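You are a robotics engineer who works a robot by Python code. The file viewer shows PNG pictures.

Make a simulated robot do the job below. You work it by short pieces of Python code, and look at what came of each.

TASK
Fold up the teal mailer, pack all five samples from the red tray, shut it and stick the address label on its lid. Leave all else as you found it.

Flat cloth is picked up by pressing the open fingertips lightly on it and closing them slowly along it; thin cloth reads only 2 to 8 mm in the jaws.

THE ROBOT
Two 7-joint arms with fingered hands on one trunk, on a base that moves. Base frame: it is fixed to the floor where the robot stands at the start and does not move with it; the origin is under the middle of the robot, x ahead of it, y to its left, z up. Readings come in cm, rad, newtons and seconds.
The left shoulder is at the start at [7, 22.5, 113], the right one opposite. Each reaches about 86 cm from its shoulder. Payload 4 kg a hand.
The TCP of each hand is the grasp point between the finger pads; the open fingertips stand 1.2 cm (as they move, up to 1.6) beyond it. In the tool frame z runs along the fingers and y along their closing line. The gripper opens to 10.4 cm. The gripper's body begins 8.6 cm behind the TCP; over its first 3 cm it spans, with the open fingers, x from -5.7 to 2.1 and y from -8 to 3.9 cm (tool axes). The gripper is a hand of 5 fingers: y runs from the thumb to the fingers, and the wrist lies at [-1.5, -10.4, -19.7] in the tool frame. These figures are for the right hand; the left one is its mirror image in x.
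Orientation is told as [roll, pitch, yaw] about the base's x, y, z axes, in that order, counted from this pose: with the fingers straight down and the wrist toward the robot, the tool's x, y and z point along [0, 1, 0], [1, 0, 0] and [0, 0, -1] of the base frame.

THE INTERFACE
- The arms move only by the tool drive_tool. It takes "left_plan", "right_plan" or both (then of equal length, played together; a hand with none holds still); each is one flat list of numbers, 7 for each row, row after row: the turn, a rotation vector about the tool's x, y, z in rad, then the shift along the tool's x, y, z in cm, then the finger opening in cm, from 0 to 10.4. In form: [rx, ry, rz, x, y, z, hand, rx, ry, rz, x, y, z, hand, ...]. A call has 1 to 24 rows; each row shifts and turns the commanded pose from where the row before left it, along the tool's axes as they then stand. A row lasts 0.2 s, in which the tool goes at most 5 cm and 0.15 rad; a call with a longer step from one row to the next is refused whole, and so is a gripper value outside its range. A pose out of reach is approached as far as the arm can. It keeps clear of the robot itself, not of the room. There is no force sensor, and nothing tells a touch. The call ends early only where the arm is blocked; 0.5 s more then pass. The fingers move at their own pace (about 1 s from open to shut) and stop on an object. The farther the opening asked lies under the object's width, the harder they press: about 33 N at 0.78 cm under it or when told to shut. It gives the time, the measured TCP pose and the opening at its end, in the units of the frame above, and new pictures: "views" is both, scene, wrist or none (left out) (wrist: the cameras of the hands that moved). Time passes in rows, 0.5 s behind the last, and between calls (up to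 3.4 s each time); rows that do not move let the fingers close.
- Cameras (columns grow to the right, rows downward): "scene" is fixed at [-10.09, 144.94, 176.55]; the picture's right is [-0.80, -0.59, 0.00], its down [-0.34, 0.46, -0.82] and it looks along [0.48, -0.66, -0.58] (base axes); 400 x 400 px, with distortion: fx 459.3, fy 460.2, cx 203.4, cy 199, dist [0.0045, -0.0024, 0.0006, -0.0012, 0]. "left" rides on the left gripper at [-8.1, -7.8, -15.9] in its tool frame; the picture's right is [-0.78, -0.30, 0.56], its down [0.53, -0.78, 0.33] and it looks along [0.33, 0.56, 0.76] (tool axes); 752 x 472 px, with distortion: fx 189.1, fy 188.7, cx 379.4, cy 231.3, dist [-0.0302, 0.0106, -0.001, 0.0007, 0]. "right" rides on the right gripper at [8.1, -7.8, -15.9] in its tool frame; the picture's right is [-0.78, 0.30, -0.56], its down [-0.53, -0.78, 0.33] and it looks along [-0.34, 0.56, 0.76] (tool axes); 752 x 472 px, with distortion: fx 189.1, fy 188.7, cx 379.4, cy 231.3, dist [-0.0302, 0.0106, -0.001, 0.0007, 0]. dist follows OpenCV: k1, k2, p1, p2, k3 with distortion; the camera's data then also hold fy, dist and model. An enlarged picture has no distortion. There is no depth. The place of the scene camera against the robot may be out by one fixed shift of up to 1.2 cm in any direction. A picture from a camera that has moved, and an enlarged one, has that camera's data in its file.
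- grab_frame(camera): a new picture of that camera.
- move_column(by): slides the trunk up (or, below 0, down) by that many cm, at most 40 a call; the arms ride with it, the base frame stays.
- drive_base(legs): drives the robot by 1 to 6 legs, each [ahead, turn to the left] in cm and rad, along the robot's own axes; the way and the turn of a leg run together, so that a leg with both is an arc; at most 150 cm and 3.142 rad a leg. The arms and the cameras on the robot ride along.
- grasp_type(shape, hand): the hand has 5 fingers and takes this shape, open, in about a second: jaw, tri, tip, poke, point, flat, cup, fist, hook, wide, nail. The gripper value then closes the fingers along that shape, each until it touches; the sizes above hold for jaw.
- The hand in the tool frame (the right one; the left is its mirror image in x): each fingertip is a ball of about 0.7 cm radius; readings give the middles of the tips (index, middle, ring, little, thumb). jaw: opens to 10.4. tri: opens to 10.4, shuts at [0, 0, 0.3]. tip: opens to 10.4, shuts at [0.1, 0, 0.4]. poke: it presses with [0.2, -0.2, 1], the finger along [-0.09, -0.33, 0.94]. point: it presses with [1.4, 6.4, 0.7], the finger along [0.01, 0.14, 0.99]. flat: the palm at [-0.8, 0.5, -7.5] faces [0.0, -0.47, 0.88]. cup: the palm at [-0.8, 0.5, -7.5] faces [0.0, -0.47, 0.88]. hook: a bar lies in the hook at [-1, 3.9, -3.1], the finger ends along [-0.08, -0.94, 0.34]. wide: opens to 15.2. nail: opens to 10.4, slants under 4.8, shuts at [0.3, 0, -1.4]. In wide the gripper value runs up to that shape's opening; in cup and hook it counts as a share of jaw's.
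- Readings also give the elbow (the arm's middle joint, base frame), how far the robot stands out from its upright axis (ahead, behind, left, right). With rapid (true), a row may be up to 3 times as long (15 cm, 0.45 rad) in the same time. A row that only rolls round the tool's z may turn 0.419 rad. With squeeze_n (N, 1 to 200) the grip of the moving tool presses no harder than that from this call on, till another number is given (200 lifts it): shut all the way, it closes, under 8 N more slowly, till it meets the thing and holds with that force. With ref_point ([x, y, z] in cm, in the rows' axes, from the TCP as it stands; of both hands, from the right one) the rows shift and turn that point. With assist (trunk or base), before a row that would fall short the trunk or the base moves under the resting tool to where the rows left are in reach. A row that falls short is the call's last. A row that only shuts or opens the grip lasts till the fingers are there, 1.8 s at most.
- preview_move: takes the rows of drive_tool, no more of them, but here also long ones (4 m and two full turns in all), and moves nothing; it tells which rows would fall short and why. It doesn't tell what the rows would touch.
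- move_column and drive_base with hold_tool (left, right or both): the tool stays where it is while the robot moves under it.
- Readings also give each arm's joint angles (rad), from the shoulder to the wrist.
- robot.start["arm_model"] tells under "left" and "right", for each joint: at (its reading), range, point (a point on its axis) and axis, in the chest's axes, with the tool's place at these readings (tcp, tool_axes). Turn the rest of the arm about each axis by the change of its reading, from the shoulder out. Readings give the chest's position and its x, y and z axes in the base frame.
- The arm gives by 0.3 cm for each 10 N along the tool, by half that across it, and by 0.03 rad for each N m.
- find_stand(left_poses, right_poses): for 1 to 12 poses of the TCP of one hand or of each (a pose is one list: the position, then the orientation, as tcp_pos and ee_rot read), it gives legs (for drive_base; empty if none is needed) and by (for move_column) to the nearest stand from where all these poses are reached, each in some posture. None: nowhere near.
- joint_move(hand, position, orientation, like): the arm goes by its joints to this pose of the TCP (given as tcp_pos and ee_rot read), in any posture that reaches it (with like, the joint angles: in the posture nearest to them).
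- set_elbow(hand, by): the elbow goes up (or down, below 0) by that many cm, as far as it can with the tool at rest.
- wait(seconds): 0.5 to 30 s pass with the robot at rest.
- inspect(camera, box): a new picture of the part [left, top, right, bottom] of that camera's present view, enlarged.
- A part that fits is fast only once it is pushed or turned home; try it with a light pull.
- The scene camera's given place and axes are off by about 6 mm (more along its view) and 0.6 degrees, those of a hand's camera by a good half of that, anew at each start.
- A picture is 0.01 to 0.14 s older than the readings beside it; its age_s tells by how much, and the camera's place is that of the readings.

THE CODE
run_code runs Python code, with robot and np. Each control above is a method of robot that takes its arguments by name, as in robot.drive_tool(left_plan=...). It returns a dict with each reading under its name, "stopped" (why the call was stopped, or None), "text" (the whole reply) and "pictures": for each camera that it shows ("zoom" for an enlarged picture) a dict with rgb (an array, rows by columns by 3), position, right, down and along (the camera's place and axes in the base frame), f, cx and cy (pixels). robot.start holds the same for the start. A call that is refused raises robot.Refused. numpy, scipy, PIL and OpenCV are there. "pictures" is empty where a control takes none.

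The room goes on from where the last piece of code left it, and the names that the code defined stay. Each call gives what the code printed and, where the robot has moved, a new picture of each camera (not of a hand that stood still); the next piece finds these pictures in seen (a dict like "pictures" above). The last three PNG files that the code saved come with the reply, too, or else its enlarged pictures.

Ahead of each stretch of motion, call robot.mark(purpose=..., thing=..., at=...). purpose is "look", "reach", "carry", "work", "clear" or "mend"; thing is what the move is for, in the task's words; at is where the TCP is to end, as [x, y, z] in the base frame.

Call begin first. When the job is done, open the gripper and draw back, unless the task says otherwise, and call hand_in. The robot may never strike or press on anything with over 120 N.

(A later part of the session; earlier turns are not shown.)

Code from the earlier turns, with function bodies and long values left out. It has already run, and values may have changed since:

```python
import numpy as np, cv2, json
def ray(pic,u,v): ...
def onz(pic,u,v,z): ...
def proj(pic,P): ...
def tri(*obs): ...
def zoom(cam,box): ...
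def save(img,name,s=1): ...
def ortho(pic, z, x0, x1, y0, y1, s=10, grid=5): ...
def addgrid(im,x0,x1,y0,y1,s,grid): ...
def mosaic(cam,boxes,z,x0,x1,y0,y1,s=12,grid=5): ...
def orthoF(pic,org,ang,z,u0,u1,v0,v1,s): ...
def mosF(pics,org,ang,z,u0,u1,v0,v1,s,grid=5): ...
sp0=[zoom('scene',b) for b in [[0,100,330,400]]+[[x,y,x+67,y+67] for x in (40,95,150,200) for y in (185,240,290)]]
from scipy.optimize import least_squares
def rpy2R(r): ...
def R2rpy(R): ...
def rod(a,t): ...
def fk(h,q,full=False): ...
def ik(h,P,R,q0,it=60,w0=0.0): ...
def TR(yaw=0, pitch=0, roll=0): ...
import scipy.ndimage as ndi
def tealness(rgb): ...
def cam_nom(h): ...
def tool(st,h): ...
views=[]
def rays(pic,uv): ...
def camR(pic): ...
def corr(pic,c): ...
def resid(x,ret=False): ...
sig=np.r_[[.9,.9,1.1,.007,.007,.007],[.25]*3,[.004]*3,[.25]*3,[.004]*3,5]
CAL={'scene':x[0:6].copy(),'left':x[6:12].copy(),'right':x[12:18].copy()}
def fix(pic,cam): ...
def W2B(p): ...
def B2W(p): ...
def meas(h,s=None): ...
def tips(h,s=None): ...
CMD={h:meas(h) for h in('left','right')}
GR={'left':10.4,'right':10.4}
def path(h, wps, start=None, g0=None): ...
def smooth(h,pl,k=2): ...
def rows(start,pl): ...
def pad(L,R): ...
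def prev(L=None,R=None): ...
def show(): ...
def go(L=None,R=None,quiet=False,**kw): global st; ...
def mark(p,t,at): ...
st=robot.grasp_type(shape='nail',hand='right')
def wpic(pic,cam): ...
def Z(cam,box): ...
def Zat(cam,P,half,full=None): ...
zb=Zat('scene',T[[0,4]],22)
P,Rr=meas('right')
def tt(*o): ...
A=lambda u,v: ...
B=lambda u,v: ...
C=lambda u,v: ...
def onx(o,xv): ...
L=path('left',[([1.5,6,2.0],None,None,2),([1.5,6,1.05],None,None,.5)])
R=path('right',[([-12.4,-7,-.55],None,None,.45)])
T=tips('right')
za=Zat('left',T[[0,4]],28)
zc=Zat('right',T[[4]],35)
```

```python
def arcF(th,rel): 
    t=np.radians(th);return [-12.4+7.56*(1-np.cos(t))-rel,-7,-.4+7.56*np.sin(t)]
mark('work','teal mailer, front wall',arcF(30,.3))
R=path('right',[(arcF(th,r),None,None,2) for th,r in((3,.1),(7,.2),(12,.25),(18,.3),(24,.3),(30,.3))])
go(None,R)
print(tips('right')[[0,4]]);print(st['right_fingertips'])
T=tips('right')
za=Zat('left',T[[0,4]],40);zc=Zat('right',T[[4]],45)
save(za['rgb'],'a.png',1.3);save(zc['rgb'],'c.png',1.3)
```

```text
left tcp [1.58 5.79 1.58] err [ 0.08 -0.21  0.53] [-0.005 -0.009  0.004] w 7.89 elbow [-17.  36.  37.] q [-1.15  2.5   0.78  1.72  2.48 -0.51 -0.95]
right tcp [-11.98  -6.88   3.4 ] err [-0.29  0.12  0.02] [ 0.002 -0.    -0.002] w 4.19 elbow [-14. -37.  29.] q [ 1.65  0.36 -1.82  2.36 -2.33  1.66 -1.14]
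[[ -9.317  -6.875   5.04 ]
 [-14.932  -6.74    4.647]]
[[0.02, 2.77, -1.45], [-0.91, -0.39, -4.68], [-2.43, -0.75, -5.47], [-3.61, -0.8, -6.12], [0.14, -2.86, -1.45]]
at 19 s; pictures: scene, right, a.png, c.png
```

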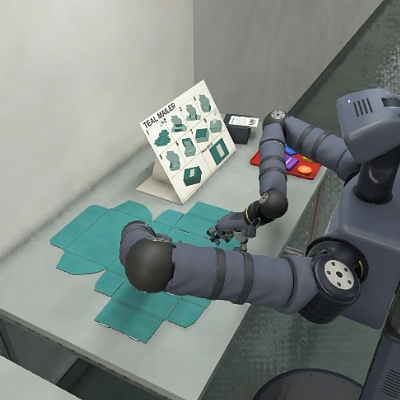

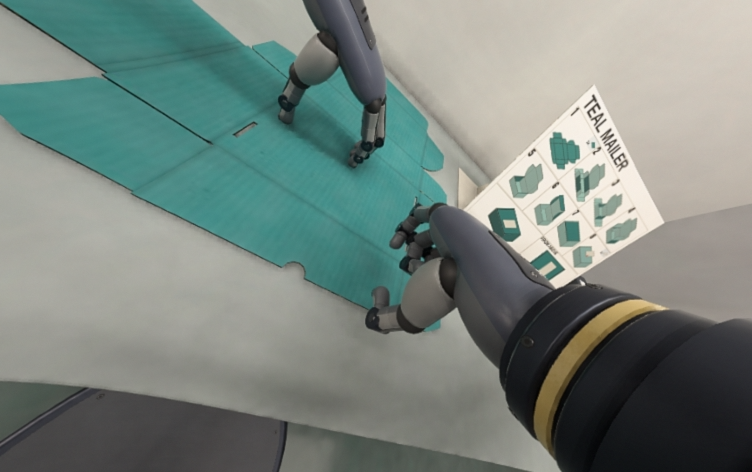

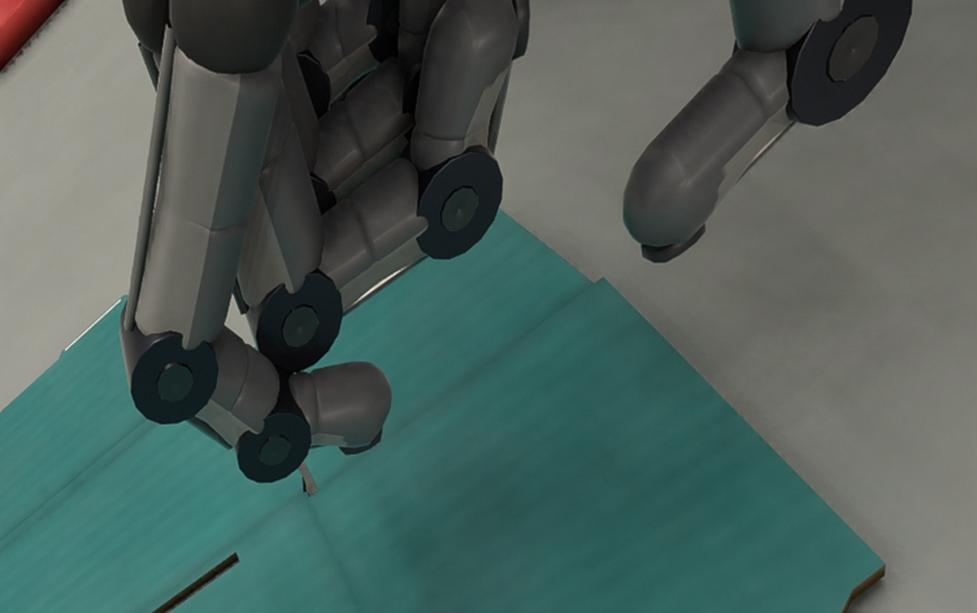

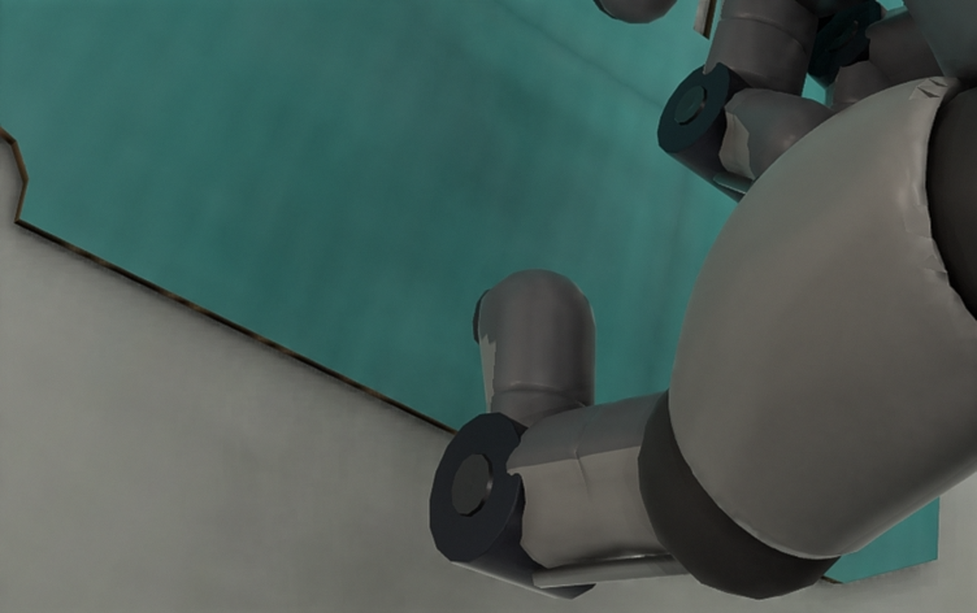

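```python
r=robot.preview_move(left_plan=[0,0,0,0,0,0,GR['left']],right_plan=[0,0,0,0,0,0,GR['right']])
print(r['text']);print(r.keys())
for h in('left','right'):
    print(h,'meas',W2B(tips(h)).round(2).tolist())
    print(h,'cmd ',W2B(CMD[h][0]+np.array(st[h+'_fingertips'])@CMD[h][1].T).round(2).tolist())
# ---- fold model
def mir(pl,s): return [(u,v*s) for u,v in pl]
PAN={'base':(None,None,None,[(-8.16,-12.63),(8.16,-12.63),(8.16,12.63),(-8.16,12.63)]),
 'F':('base',(-8.16,0),(0,1),[(-8.16,-12.34),(-15.72,-12.44),(-15.72,-1.1),(-14.9,-.8),(-14.6,0),(-14.9,.8),(-15.72,1.1),(-15.72,12.44),(-8.16,12.34)]),
 'B':('base',(8.16,0),(0,-1),[(8.16,-12.34),(15.72,-12.34),(15.72,12.34),(8.16,12.34)]),
 'lid':('B',(15.72,0),(0,-1),[(15.72,-11.5),(31.72,-11.5),(31.72,11.5),(15.72,11.5)]),
 'tuck':('lid',(31.72,0),(0,-1),[(31.72,-11.05),(36.3,-11.05),(37.45,-10.75),(38.3,-9.9),(38.6,-8.75),(38.6,8.75),(38.3,9.9),(37.45,10.75),(36.3,11.05),(31.72,11.05)])}
for n,s in(('L',1),('R',-1)):
    PAN['eF'+n]=('F',(0,12.34*s),(s,0),mir([(-8.47,12.34),(-8.47,19.65),(-8.9,20.08),(-13.9,20.08),(-15.15,17.5),(-15.5,12.34)],s))
    PAN['eB'+n]=('B',(0,12.34*s),(s,0),mir([(8.47,12.34),(8.47,19.65),(8.9,20.08),(13.9,20.08),(15.15,17.5),(15.5,12.34)],s))
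    PAN['o'+n]=('base',(0,12.63*s),(s,0),mir([(-8.3,12.63),(-8.3,20.25),(8.3,20.25),(8.3,12.63)],s))
    PAN['s'+n]=('o'+n,(0,20.25*s),(s,0),mir([(-7.95,20.25),(-7.95,20.81),(7.95,20.81),(7.95,20.25)],s))
    PAN['i'+n]=('s'+n,(0,20.81*s),(s,0),mir([(-7.95,20.81),(-7.6,28.19),(-5.8,28.19),(-5.6,28.5),(-3,28.5),(-2.8,28.19),(2.8,28.19),(3,28.5),(5.6,28.5),(5.8,28.19),(7.6,28.19),(7.95,20.81)],s))
    PAN['w'+n]=('lid',(0,11.5*s),(s,0),mir([(15.95,11.5),(16.2,12.7),(17.3,14.4),(19.4,16.2),(22.6,18.1),(28.7,18.1),(31.05,11.5)],s))
ZH=.15
BX={k:0. for k in PAN if k!='base'};BX.update(u=0.,v=0.,yaw=0.)
def xf(n,X):
    if n=='base': return rod([0,0,1],np.radians(X['yaw']))@rod([0,1,0],np.radians(X.get('tp',0)))@rod([1,0,0],np.radians(X.get('tr',0))),np.array([X['u'],X['v'],ZH+X.get('dz',0)])
    par,pt,ax,_=PAN[n];R,t=xf(par,X);Ri=rod([ax[0],ax[1],0],np.radians(X[n]));p=np.array([pt[0],pt[1],0])
    return R@Ri,R@(p-Ri@p)+t
def pp(n,uv,X=None,off=0):
    R,t=xf(n,X or BX);uv=np.atleast_2d(np.array(uv,float));o=np.c_[uv,np.full(len(uv),off)]@R.T+t
    return o[0] if len(o)==1 else o
def overlay(pic,X=None,s=1.5,names=None,col=(255,255,0)):
    im=cv2.resize(pic['rgb'],None,fx=s,fy=s,interpolation=cv2.INTER_CUBIC)
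    for n in names or PAN:
        P=pp(n,PAN[n][3],X)
        for a,b in zip(P,np.roll(P,-1,0)):
            pts=a+(b-a)*np.linspace(0,1,12)[:,None];uv=proj(pic,pts)
            q=(pts-pic['position'])@camR(pic);ok=(np.hypot(q[:,0],q[:,1])<2.6*q[:,2])
            uv=((uv+.5)*s-.5)
            for i in range(11):
                if ok[i] and ok[i+1]: cv2.line(im,tuple((uv[i]*8).astype(int)),tuple((uv[i+1]*8).astype(int)),col,1,cv2.LINE_AA,3)
    return im
def G(cam): return wpic(robot.grab_frame(camera=cam)['pictures'][cam],cam)
save(overlay(G('left')),'a.png');save(overlay(G('right')),'b.png');save(overlay(Z('scene',[40,170,260,360]),s=2.4),'c.png')
```

```text
every row is in reach
left fingertips at the last pose, as now bent (base frame): [[55.7, 72.8, 86.6], [57.3, 73.5, 86.6], [58.9, 73.8, 87.0], [60.2, 74.4, 88.4], [53.2, 82.0, 86.7]]
right fingertips at the last pose, as now bent (base frame): [[46.3, 63.2, 90.9], [43.1, 61.6, 94.0], [43.0, 60.0, 94.8], [43.0, 58.9, 95.4], [40.7, 62.3, 90.6]]
dict_keys(['stopped', 'text', 'every row is in reach', 'left fingertips at the last pose, as now bent (base frame)', 'right fingertips at the last pose, as now bent (base frame)', 'pictures'])
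left meas [[55.82, 72.73, 87.14], [57.43, 73.43, 87.14], [58.97, 73.74, 87.58], [60.37, 74.34, 89.0], [53.23, 81.86, 87.15]]
left cmd  [[55.69, 72.92, 86.58], [57.3, 73.61, 86.57], [58.85, 73.92, 86.99], [60.26, 74.51, 88.4], [53.13, 82.06, 86.65]]
right meas [[46.11, 63.11, 90.96], [42.92, 61.65, 93.96], [42.75, 60.08, 94.72], [42.84, 58.9, 95.36], [40.54, 62.34, 90.57]]
right cmd  [[46.41, 63.05, 90.94], [43.23, 61.59, 93.94], [43.06, 60.02, 94.7], [43.15, 58.84, 95.35], [40.85, 62.27, 90.55]]
at 19 s; pictures: scene, a.png, b.png, c.png
```

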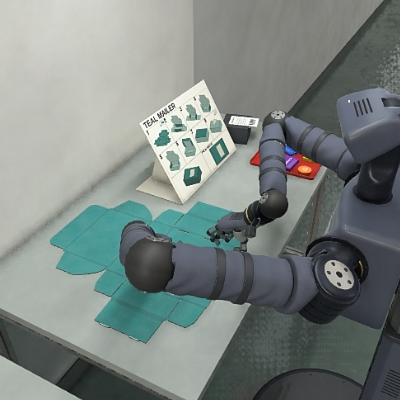

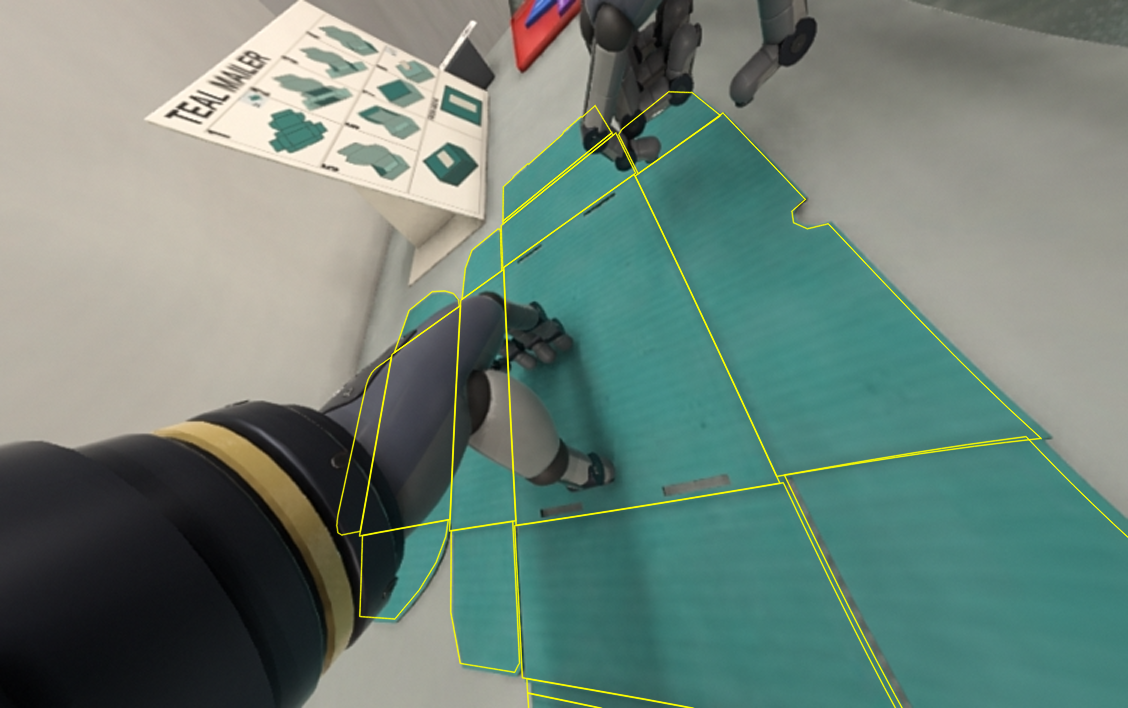

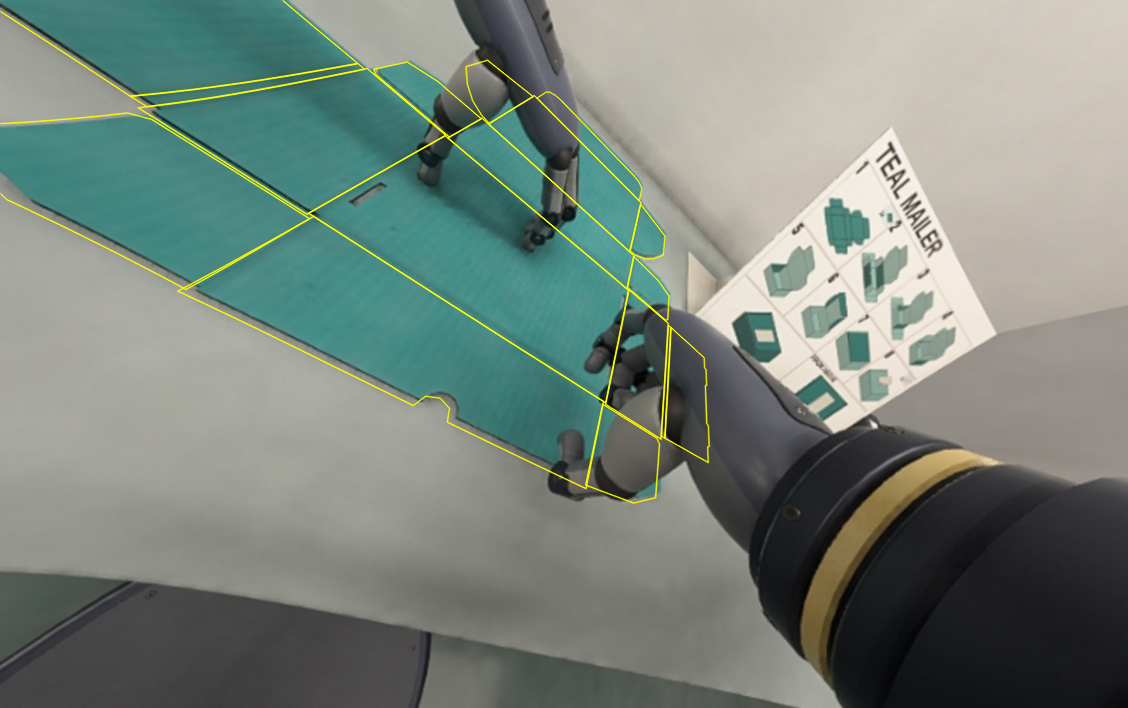

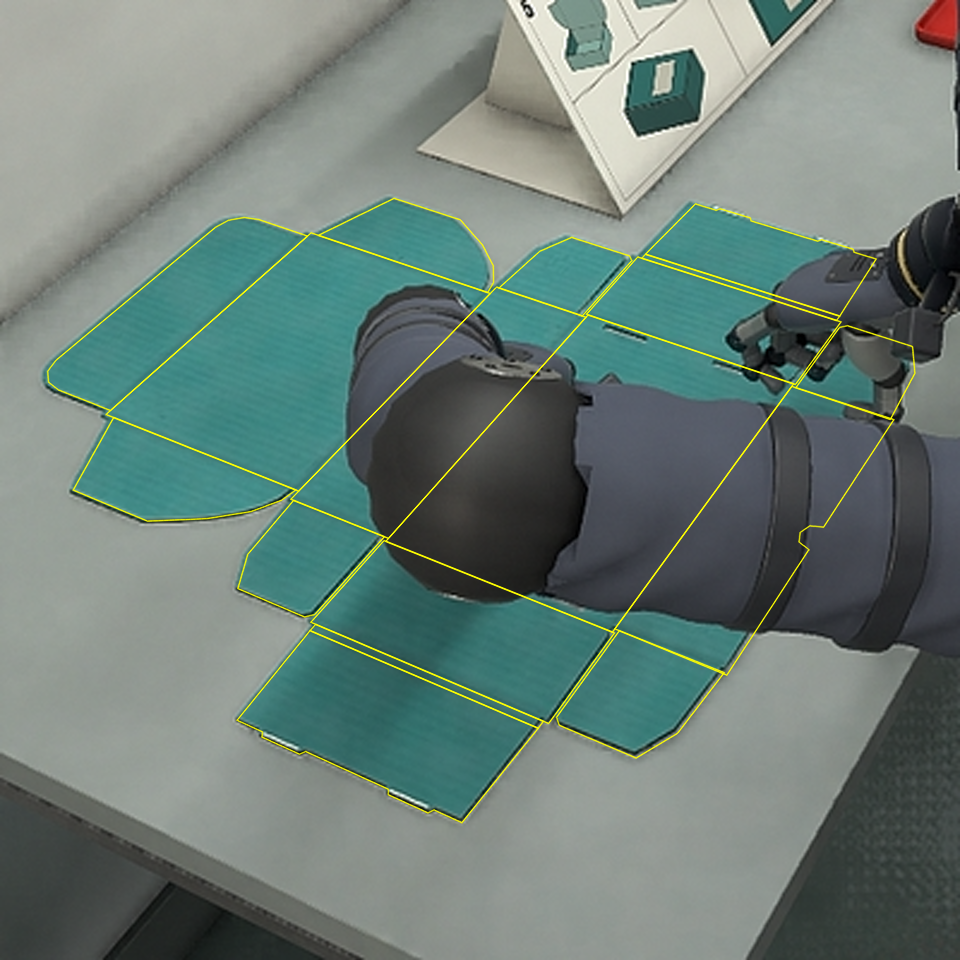

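```python
from matplotlib.path import Path as MPath
```

```text
Traceback (most recent call last):
  File "code21", line 2, in <module>
    from matplotlib.path import Path as MPath
ModuleNotFoundError: No module named 'matplotlib'
at 19 s; pictures: none, as the robot has not moved
```

```python
def inpoly(poly,pts):
    poly=np.array(poly);x,y=pts[:,0],pts[:,1];ins=np.zeros(len(pts),bool)
    for a,b in zip(poly,np.roll(poly,-1,0)):
        if a[1]!=b[1]: ins^=((a[1]>y)!=(b[1]>y))&(x<(b[0]-a[0])*(y-a[1])/(b[1]-a[1])+a[0])
    return ins
SMP={}
for n,(par,pt,ax,poly) in PAN.items():
    poly=np.array(poly,float);o=[]
    for a,b in zip(poly,np.roll(poly,-1,0)):
        l=np.linalg.norm(b-a)
        if l<.9: continue
        t=(b-a)/l;nn=np.array([t[1],-t[0]])
        if inpoly(poly,((a+b)/2+nn*.05)[None])[0]: nn=-nn
        for f in (np.arange(int(l/.6))+.5)/int(l/.6):
            p=a+(b-a)*f;other=[m for m in PAN if m!=n and inpoly(PAN[m][3],(p+nn*.06)[None])[0]]
            o.append((p,t,nn,other[0] if other else None))
    SMP[n]=o
def allxf(X): return {n:xf(n,X) for n in PAN}
def fit(pics,free,X=None,radii=(.8,.5,.3,.2),prior=None,names=None,verbose=True):
    X=dict(X or BX);X0=dict(X)
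    for k in free: X.setdefault(k,0.);X0.setdefault(k,0.)
    ims=[ndi.gaussian_filter(p['rgb'].astype(np.float32),(.8,.8,0)) for p in pics]
    for rad in radii:
        F=allxf(X);obs=[]
        for pic,im in zip(pics,ims):
            h,w=im.shape[:2];o=np.array(pic['position'])
            for n in names or PAN:
                R,t=F[n];S=[]
                for s_ in SMP[n]:
                    if s_[3] is not None:
                        if F[s_[3]][0][:,2]@R[:,2]>.7 or PAN[n][0]==s_[3]: continue
                    S.append(s_)
                if not S: continue
                l=np.array([np.r_[s_[0],0] for s_ in S]);P=l@R.T+t;Tn=np.array([np.r_[s_[1],0] for s_ in S])@R.T;Nn=np.array([np.r_[s_[2],0] for s_ in S])@R.T
                vis=np.ones(len(P),bool)
                for m in PAN:
                    if m==n: continue
                    Rm,tm_=F[m];ol=(o-tm_)@Rm;pl=(P-tm_)@Rm
                    k=ol[2]/(ol[2]-pl[:,2]+1e-9);hit=ol+(pl-ol)*k[:,None]
                    vis&=~((k>0)&((1-k)*np.linalg.norm(pl-ol,axis=1)>.5)&inpoly(PAN[m][3],hit[:,:2]))
                uv=proj(pic,P);tt_=proj(pic,P+Tn*.1)-uv;nn=np.c_[tt_[:,1],-tt_[:,0]];nn/=np.linalg.norm(nn,axis=1)[:,None]+1e-9
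                nn*=np.sign(((proj(pic,P+Nn*.1)-uv)*nn).sum(1))[:,None]
                q=(P-o)@camR(pic);ppc=pic['f']/np.maximum(q[:,2],1);vis&=(np.hypot(q[:,0],q[:,1])<2.3*q[:,2])
                vis&=(uv[:,0]>4)&(uv[:,0]<w-5)&(uv[:,1]>4)&(uv[:,1]<h-5)
                for i in np.where(vis)[0]:
                    r=max(2.5,rad*ppc[i]);ss=np.arange(-r-4,r+4.01,.5);c=uv[i]+ss[:,None]*nn[i]
                    pr=np.stack([ndi.map_coordinates(im[...,k],[c[:,1],c[:,0]],order=1,mode='nearest') for k in range(3)],1)
                    tl=(pr[:,1]-pr[:,0])/(pr[:,1]+8)
                    g=np.linalg.norm(np.gradient(pr,axis=0),axis=1)*2
                    ok=(np.abs(ss)<=r)&(np.roll(tl,7)>.25)
                    if not ok.any(): continue
                    sc_=np.minimum(g,14+.1*g)*ok*np.exp(-.5*(ss/r)**2);j=np.argmax(sc_)
                    if g[j]<3 or not(g[j]>=g[j-1]*.9 and g[j]>=g[j+1]*.9): continue
                    obs.append((id(pic),n,l[i],c[j],nn[i],ppc[i]))
        grp={}
        for ob in obs: grp.setdefault(ob[:2],[]).append(ob)
        pid={id(p):p for p in pics}
        grp=[(pid[k[0]],k[1],*[np.array([o[j] for o in v]) for j in(2,3,4,5)]) for k,v in grp.items()]
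        def res(x):
            Y=dict(X);Y.update(zip(free,x));Fy=allxf(Y)
            return np.concatenate([((proj(p,l@Fy[n][0].T+Fy[n][1])-c)*nn).sum(1)/pc for p,n,l,c,nn,pc in grp]+[[(Y[k]-X0[k])*(.02 if k in('u','v','dz') else .004) for k in free]])
        sol=least_squares(res,[X[k] for k in free],loss='cauchy',f_scale=rad/3,max_nfev=12)
        X.update(zip(free,[float(v) for v in sol.x]))
    cnt={}
    for g_ in grp: cnt[g_[1]]=cnt.get(g_[1],0)+len(g_[2])
    if verbose: print({k:(round(X[k],2),cnt.get(k,'')) for k in free},'med',np.median(np.abs(sol.fun)).round(3))
    return X
def montage(ims,name,w=1500):
    h=max(i.shape[0] for i in ims);o=np.concatenate([np.pad(i,((0,h-i.shape[0]),(0,4),(0,0))) for i in ims],1);save(o,name,min(1,w/o.shape[1]))
pl_,pr_,ps_=G('left'),G('right'),Z('scene',[40,170,260,360])
BX=fit([pl_,pr_,ps_],['u','v','yaw','dz','F','eFL','eFR'])
save(overlay(pl_),'a.png');save(overlay(pr_),'b.png')
save(Z('right',[150,180,400,340])['rgb'],'c.png')
```

```text
{'u': (0.14, ''), 'v': (0.12, ''), 'yaw': (0.34, ''), 'dz': (0.16, ''), 'F': (4.13, 69), 'eFL': (-2.88, 31), 'eFR': (-8.77, 20)} med 0.063
at 19 s; pictures: a.png, b.png, c.png
```

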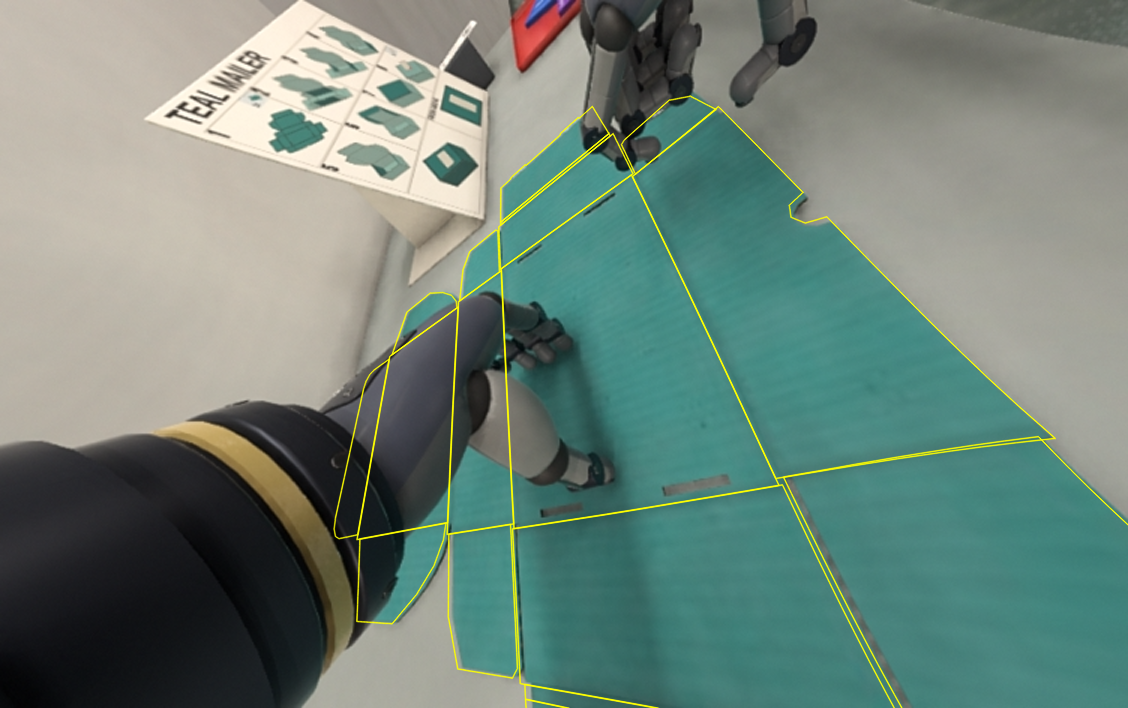

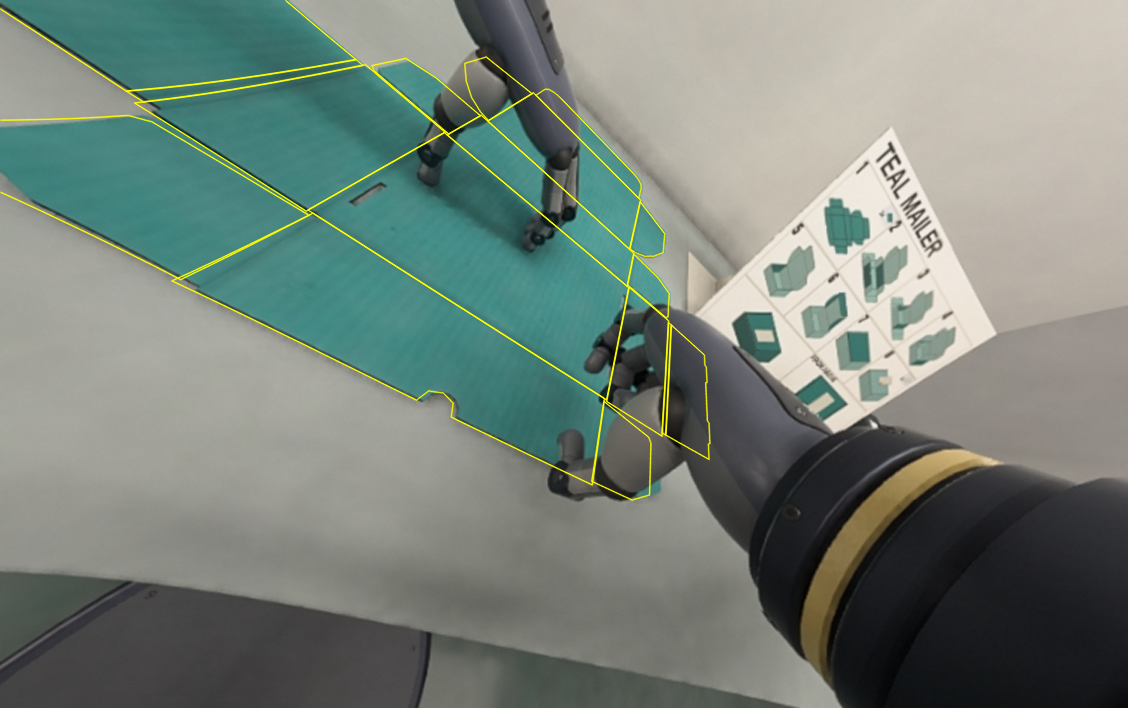

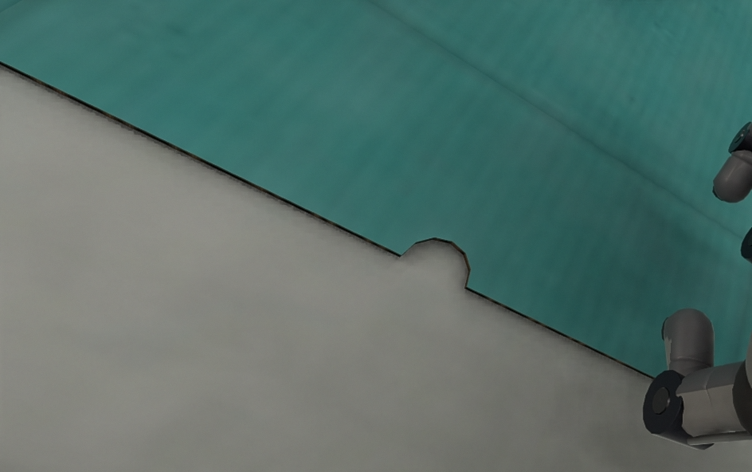

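```python
def collect(pic,X,rad,names=None,top=False):
    im=ndi.gaussian_filter(pic['rgb'].astype(np.float32),(.8,.8,0));tl=(im[...,1]-im[...,0])
    F=allxf(X);h,w=im.shape[:2];o=np.array(pic['position']);out=[]
    for n in names or PAN:
        R,t=F[n]
        for p,tn,nv,oth in SMP[n]:
            if oth is not None or any(inpoly(PAN[m][3],(p+nv*.7)[None])[0] for m in PAN): continue
            l=np.r_[p,0];P=R@l+t;uv,a,b=proj(pic,[P,P+R@np.r_[tn,0]*.1,P+R@np.r_[nv,0]*.1])
            q=(P-o)@camR(pic)
            if np.hypot(q[0],q[1])>2.2*q[2] or not(8<uv[0]<w-9 and 8<uv[1]<h-9): continue
            nn=np.array([(a-uv)[1],-(a-uv)[0]]);nn/=np.linalg.norm(nn);nn*=np.sign((b-uv)@nn);pc=pic['f']/q[2]
            r=max(4,rad*pc);ss=np.arange(-r,r,.25);c=uv+ss[:,None]*nn
            pr=ndi.map_coordinates(tl,[c[:,1],c[:,0]],order=1,mode='nearest');br=ndi.map_coordinates(im[...,0],[c[-1:,1],c[-1:,0]],order=1,mode='nearest')[0]
            if pr[0]<35 or pr[-1]>15 or br<85: continue
            j=np.argmax(pr<(pr[0]+pr[-1])/2);out.append((n,l,c[j]-nn*.125,nn,pc))
    return out
Xf={k:0. for k in BX};Xf['dz']=.03
now=[('left',Z('left',b)) for b in([250,60,560,260],[480,60,752,330],[220,250,520,472],[480,280,752,472])]+[('right',Z('right',b)) for b in([0,0,230,170],[180,20,480,220],[120,170,400,345])]+[('scene',Z('scene',b)) for b in([40,190,150,300],[130,190,240,300],[80,260,190,360])]
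old=[(c,wpic(p,c)) for c,p in views[:8]]+[('scene',wpic(p,'scene')) for p in sp0[1:]]
Xn=dict(Xf,F=3.)
OB=[(c,p,0,collect(p,Xf,.7)) for c,p in old]+[(c,p,1,collect(p,Xn,.7)) for c,p in now]
OB=[o for o in OB if len(o[3])>3];print([len(o[3]) for o in OB])
cams=['scene','left','right']
def cres(x):
    out=[]
    Fs=[allxf(dict(Xf,u=x[18],v=x[19],yaw=x[20],dz=x[24])),allxf(dict(Xf,u=x[21],v=x[22],yaw=x[23],dz=x[24],F=x[25],eFL=x[28],eFR=x[28]))]
    for c,p,k,ob in OB:
        i=cams.index(c);po,R=corr(p,x[6*i:6*i+6]);q=dict(p,position=po,right=R[:,0],down=R[:,1],along=R[:,2])
        P=np.array([Fs[k][o[0]][0]@(o[1]*[x[26]+1,x[27]+1,1])+Fs[k][o[0]][1] for o in ob])
        out.append(((proj(q,P)-np.array([o[2] for o in ob]))*np.array([o[3] for o in ob])).sum(1)/np.array([o[4] for o in ob]))
    return np.concatenate(out)
c0=np.r_[CAL['scene'],CAL['left'],CAL['right']]
sol=least_squares(lambda x:np.r_[cres(x)/.2,(x[:18]+c0)/sig[:18],x[28]/2],np.zeros(29),loss='soft_l1',x_scale=np.r_[sig[:18],[.3]*7,2,.002,.002,1])
x=sol.x;print(x[:18]+c0,'\n',x[18:],np.median(np.abs(cres(x))),cres(x).std())
```

```text
[49, 122, 25, 99, 129, 110, 51, 21, 49, 60, 18, 48, 21, 49, 47, 6, 37, 53, 41, 14, 105, 47, 35, 7, 34, 97, 28, 126, 71, 83]
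[-1.226 -0.352  0.139 -0.008  0.004  0.     0.073  0.137 -0.023  0.    -0.001 -0.001 -0.696 -0.345 -0.281 -0.006  0.002  0.   ] 
 [-0.177  0.422 -0.276  0.093  0.356  0.203  0.112  1.272 -0.007 -0.007 -0.418] 0.019151944732553605 0.04620399077309852
at 19 s; pictures: 108_zoom.png, 109_zoom.png, 110_zoom.png
```

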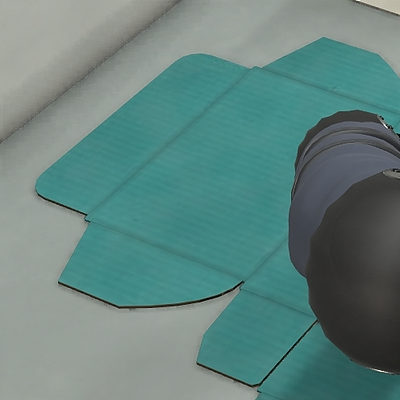

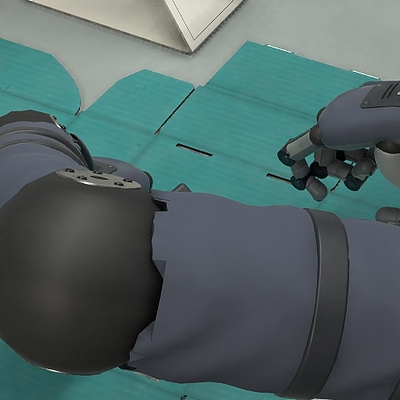

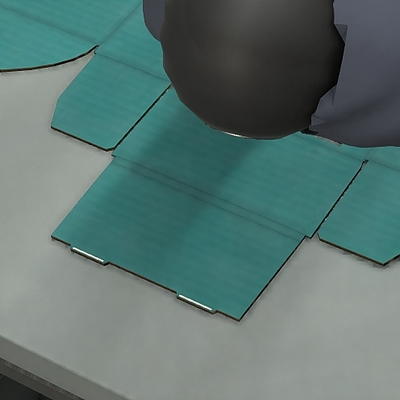

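```python
import os,glob
for i,c in enumerate(cams): CAL[c]=CAL[c]+x[6*i:6*i+6]
SCL=.993
PAN={n:(par,None if pt is None else (pt[0]*SCL,pt[1]*SCL),ax,[(u*SCL,v*SCL) for u,v in poly]) for n,(par,pt,ax,poly) in PAN.items()}
SMP={n:[(p*SCL,t,nn,o) for p,t,nn,o in v] for n,v in SMP.items()}
ZH=.19
BX=dict(Xf,u=x[21],v=x[22],yaw=x[23],dz=0.,F=1.2)
fs=sorted(glob.glob('*.png'));print([f for f in fs if 'zoom' not in f])
T=tips('right');zc=Zat('right',T[[0,4]],25);im=zc['rgb'].copy()
for (u,v),t in zip(proj(zc,T[[0,4]]),T[[0,4]]): cv2.circle(im,(int(u),int(v)),int(.7*zc['f']/((t-zc['position'])@zc['along'])),(255,0,0),1)
save(im,'a.png',1.3)
save(Z('left',[500,260,752,472])['rgb'],'b.png',1.3)
save(Z('right',[40,60,240,220])['rgb'],'c.png',1.3)
```

```text
['a.png', 'b.png', 'c.png']
at 19 s; pictures: a.png, b.png, c.png
```

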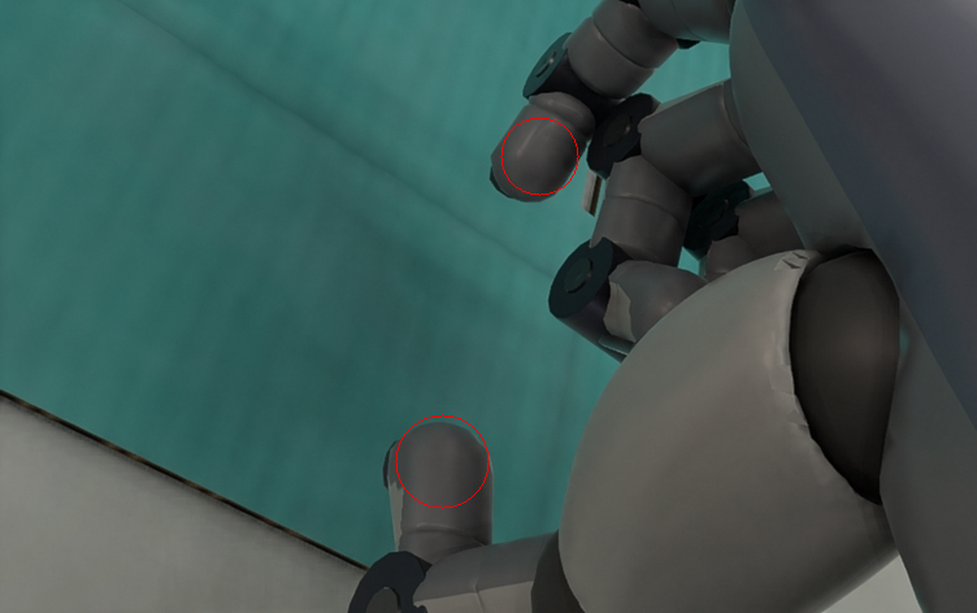

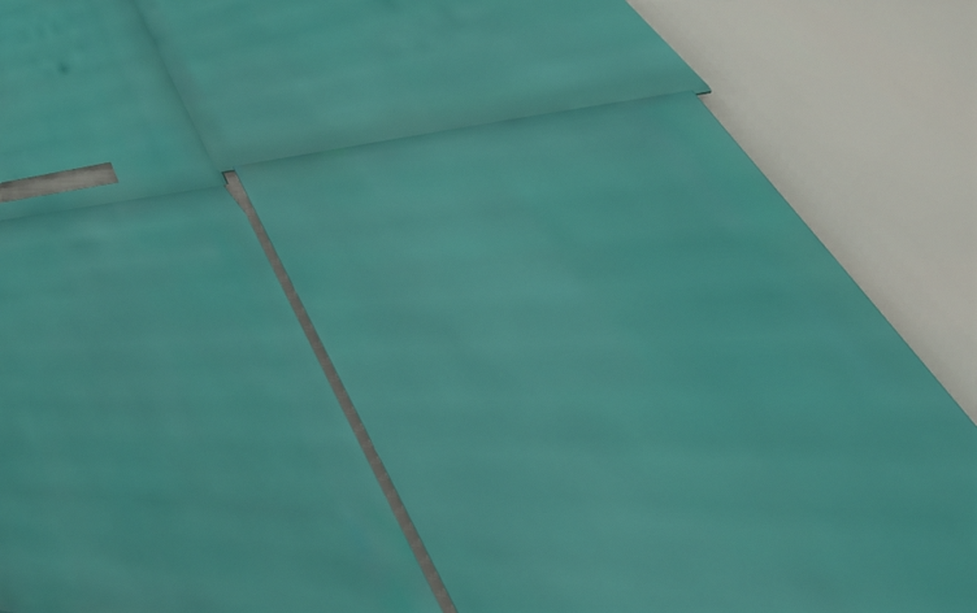

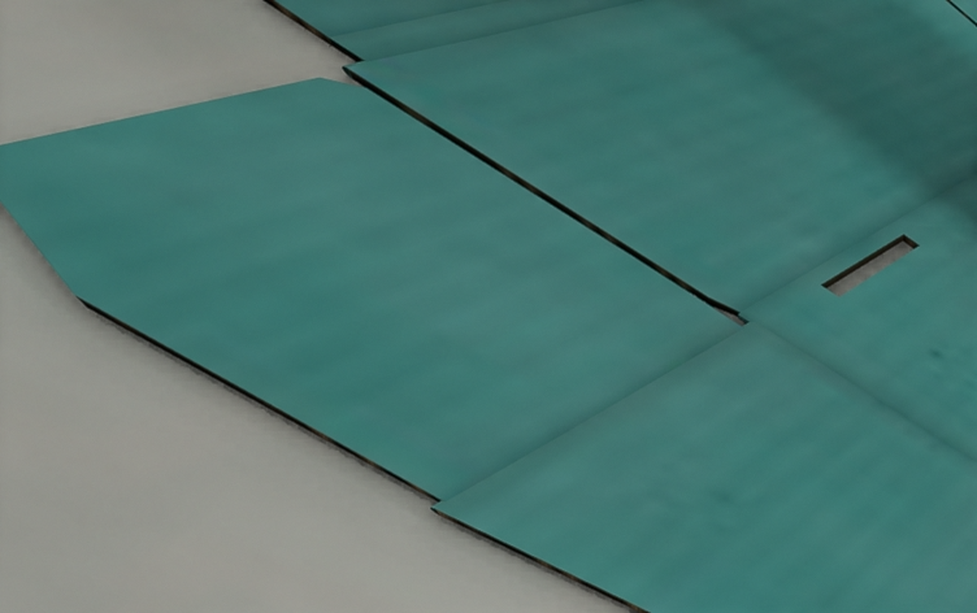

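```python
T=tips('left');print(T)
for cam,idx,n in(('right',[0,1,4],'a'),('left',[0,1,2,4],'b')):
    zc=Zat(cam,T[idx],22);im=zc['rgb'].copy()
    for (u,v),t in zip(proj(zc,T[idx]),T[idx]): cv2.circle(im,(int(u),int(v)),int(.7*zc['f']/((t-zc['position'])@zc['along'])),(255,0,0),1)
    save(im,n+'.png',1.5)
def chest(s=None):
    s=s or st;A=np.array(s['chest axes']);return np.array(s['chest position']),A
for h in('left','right'):
    p,r_=fk(h,st[h+'_joint angles']);c_,A=chest()
    print(h,B2W(c_+A@p),B2W(c_+A.T@p),meas(h)[0],st[h+'_joint angles'])
```

```text
[[ 1.815  1.074  1.218]
 [ 3.516  1.502  1.221]
 [ 5.087  1.565  1.655]
 [ 6.564  1.932  3.077]
 [ 0.717 10.499  1.226]]
left [ 2.078 -7.005  1.427] [1.428 5.763 1.512] [1.583 5.79  1.58 ] [-1.154, 2.498, 0.784, 1.724, 2.477, -0.508, -0.953]
right [-14.021 -16.191   3.4  ] [-12.036  -6.981   3.462] [-11.978  -6.885   3.4  ] [1.648, 0.358, -1.819, 2.36, -2.334, 1.66, -1.136]
at 19 s; pictures: a.png, b.png
```

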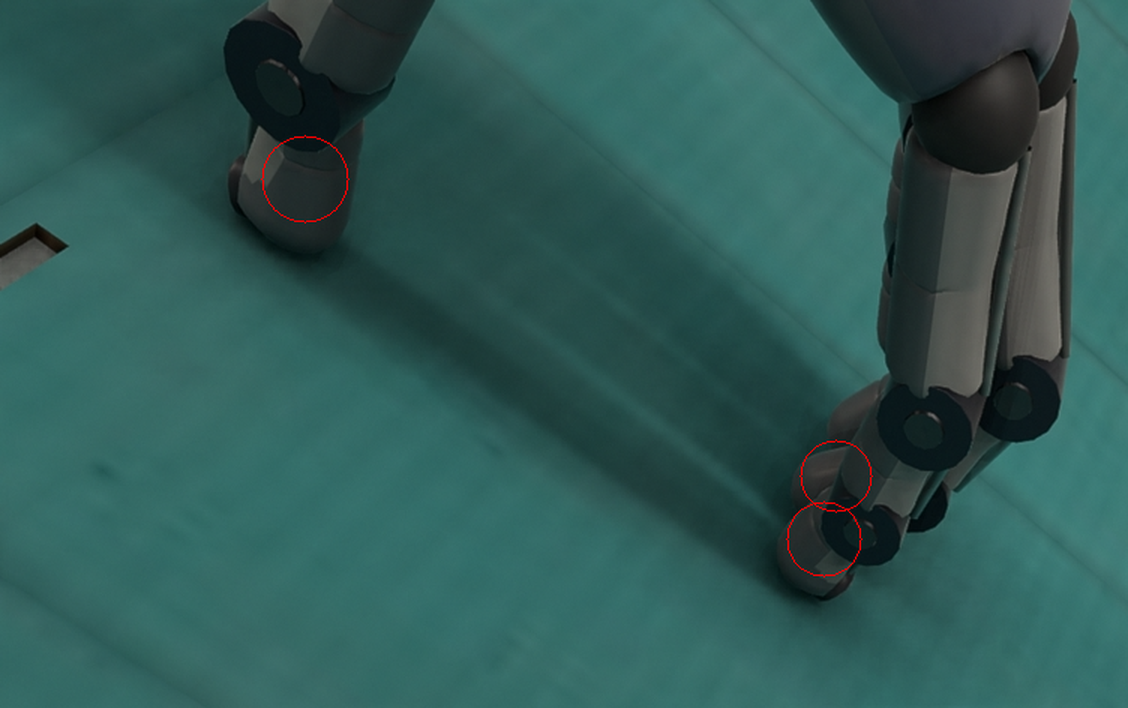

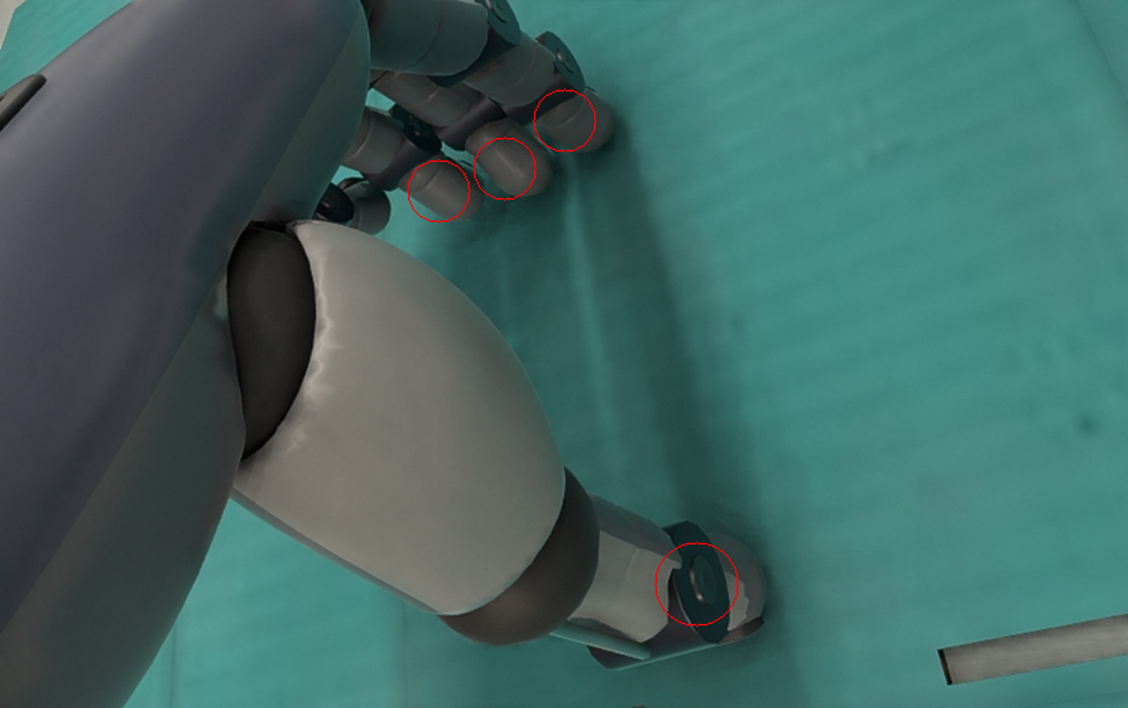

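```python
nm=['oL','iL','iR','oR','lid','tuck','wL','wR','eBL','eBR']
so=[wpic(p,'scene') for p in sp0[1:]]
sn=[Z('scene',[x_,y_,x_+67,y_+67]) for x_ in (40,95,150,200) for y_ in (185,240,290)]
for ps in(so,sn):
    ob=[(p,collect(p,dict(BX,F=0),.6,nm)) for p in ps];ob=[o for o in ob if len(o[1])>3]
    def rs(x):
        F=allxf(dict(BX,u=x[0],v=x[1],yaw=x[2],F=0,dz=.07))
        return np.concatenate([((proj(p,np.array([F[o[0]][0]@o[1]+F[o[0]][1] for o in b]))-np.array([o[2] for o in b]))*np.array([o[3] for o in b])).sum(1)/np.array([o[4] for o in b]) for p,b in ob])
    s_=least_squares(rs,[0,0,0],loss='cauchy',f_scale=.05);print(s_.x,np.median(np.abs(s_.fun)))
a=so[5]['rgb'];b=sn[5]['rgb'];montage([a,b],'a.png');montage([so[0]['rgb'],sn[0]['rgb']],'b.png')
```

```text
[-0.168  0.416 -0.293] 0.01970543769401973
[0.095 0.375 0.213] 0.01871849590579054
at 19 s; pictures: a.png, b.png
```

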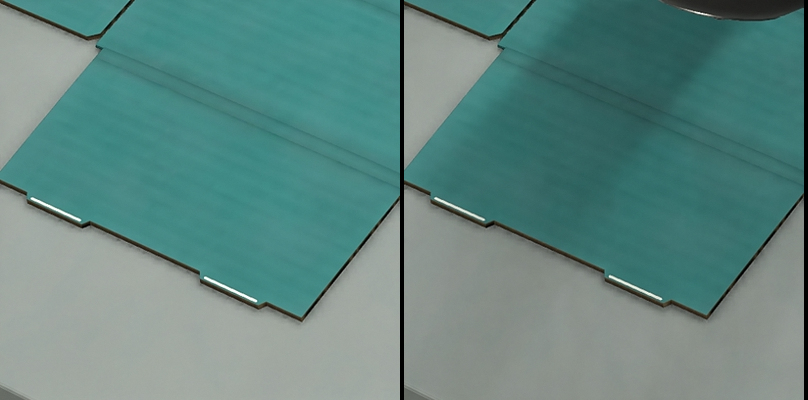

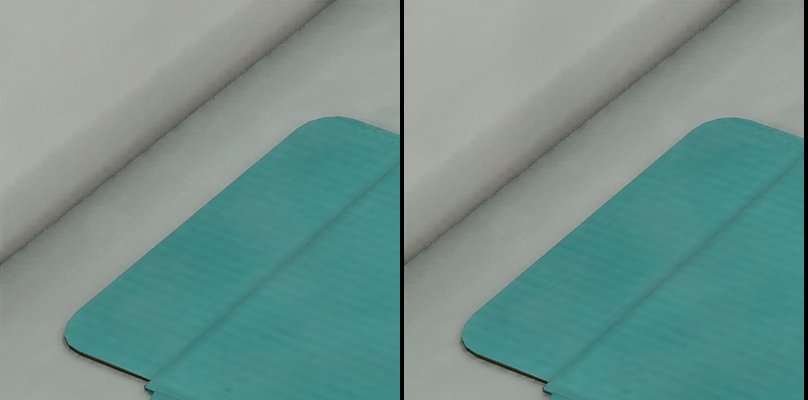

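```python
def arcF(th,rel): 
    t=np.radians(th);return [-12.35+7.5*(1-np.cos(t))-rel,-7,-.45+7.5*np.sin(t)]
mark('mend','teal mailer, front wall',arcF(24,0))
R=path('right',[([-13.3,-7,1.6],None,None,2.5),([-13.8,-7,.1],None,None,2),([-13.6,-7,-.52],None,None,.7),([-12.35,-7,-.52],None,None,.45),(None,None,None)]+[(arcF(th,r),None,None,2) for th,r in((1.5,0),(3,0),(5,-.03),(8,-.06),(11,-.1),(15,-.1),(19,-.1),(24,-.1))])
go(None,R)
print(tips('right')[[0,4]]);print(st['right_fingertips'])
T=tips('right')
za=Zat('left',T[[0,4]],40);zc=Zat('right',T[[4]],45)
save(za['rgb'],'a.png',1.3);save(zc['rgb'],'c.png',1.3)
```

```text
left tcp [1.64 5.69 1.52] err [ 0.14 -0.31  0.47] [-0.006 -0.011  0.004] w 7.93 elbow [-17.  36.  37.] q [-1.16  2.5   0.78  1.72  2.48 -0.5  -0.95]
right tcp [-11.76  -6.82   2.59] err [-0.15  0.18 -0.01] [ 0.002 -0.    -0.002] w 4.26 elbow [-14. -37.  29.] q [ 1.64  0.35 -1.84  2.35 -2.36  1.65 -1.13]
[[ -9.093  -6.809   4.23 ]
 [-14.709  -6.675   3.837]]
[[0.02, 2.77, -1.45], [-0.91, -0.39, -4.68], [-2.43, -0.75, -5.47], [-3.61, -0.8, -6.12], [0.14, -2.86, -1.45]]
at 24 s; pictures: scene, right, a.png, c.png
```

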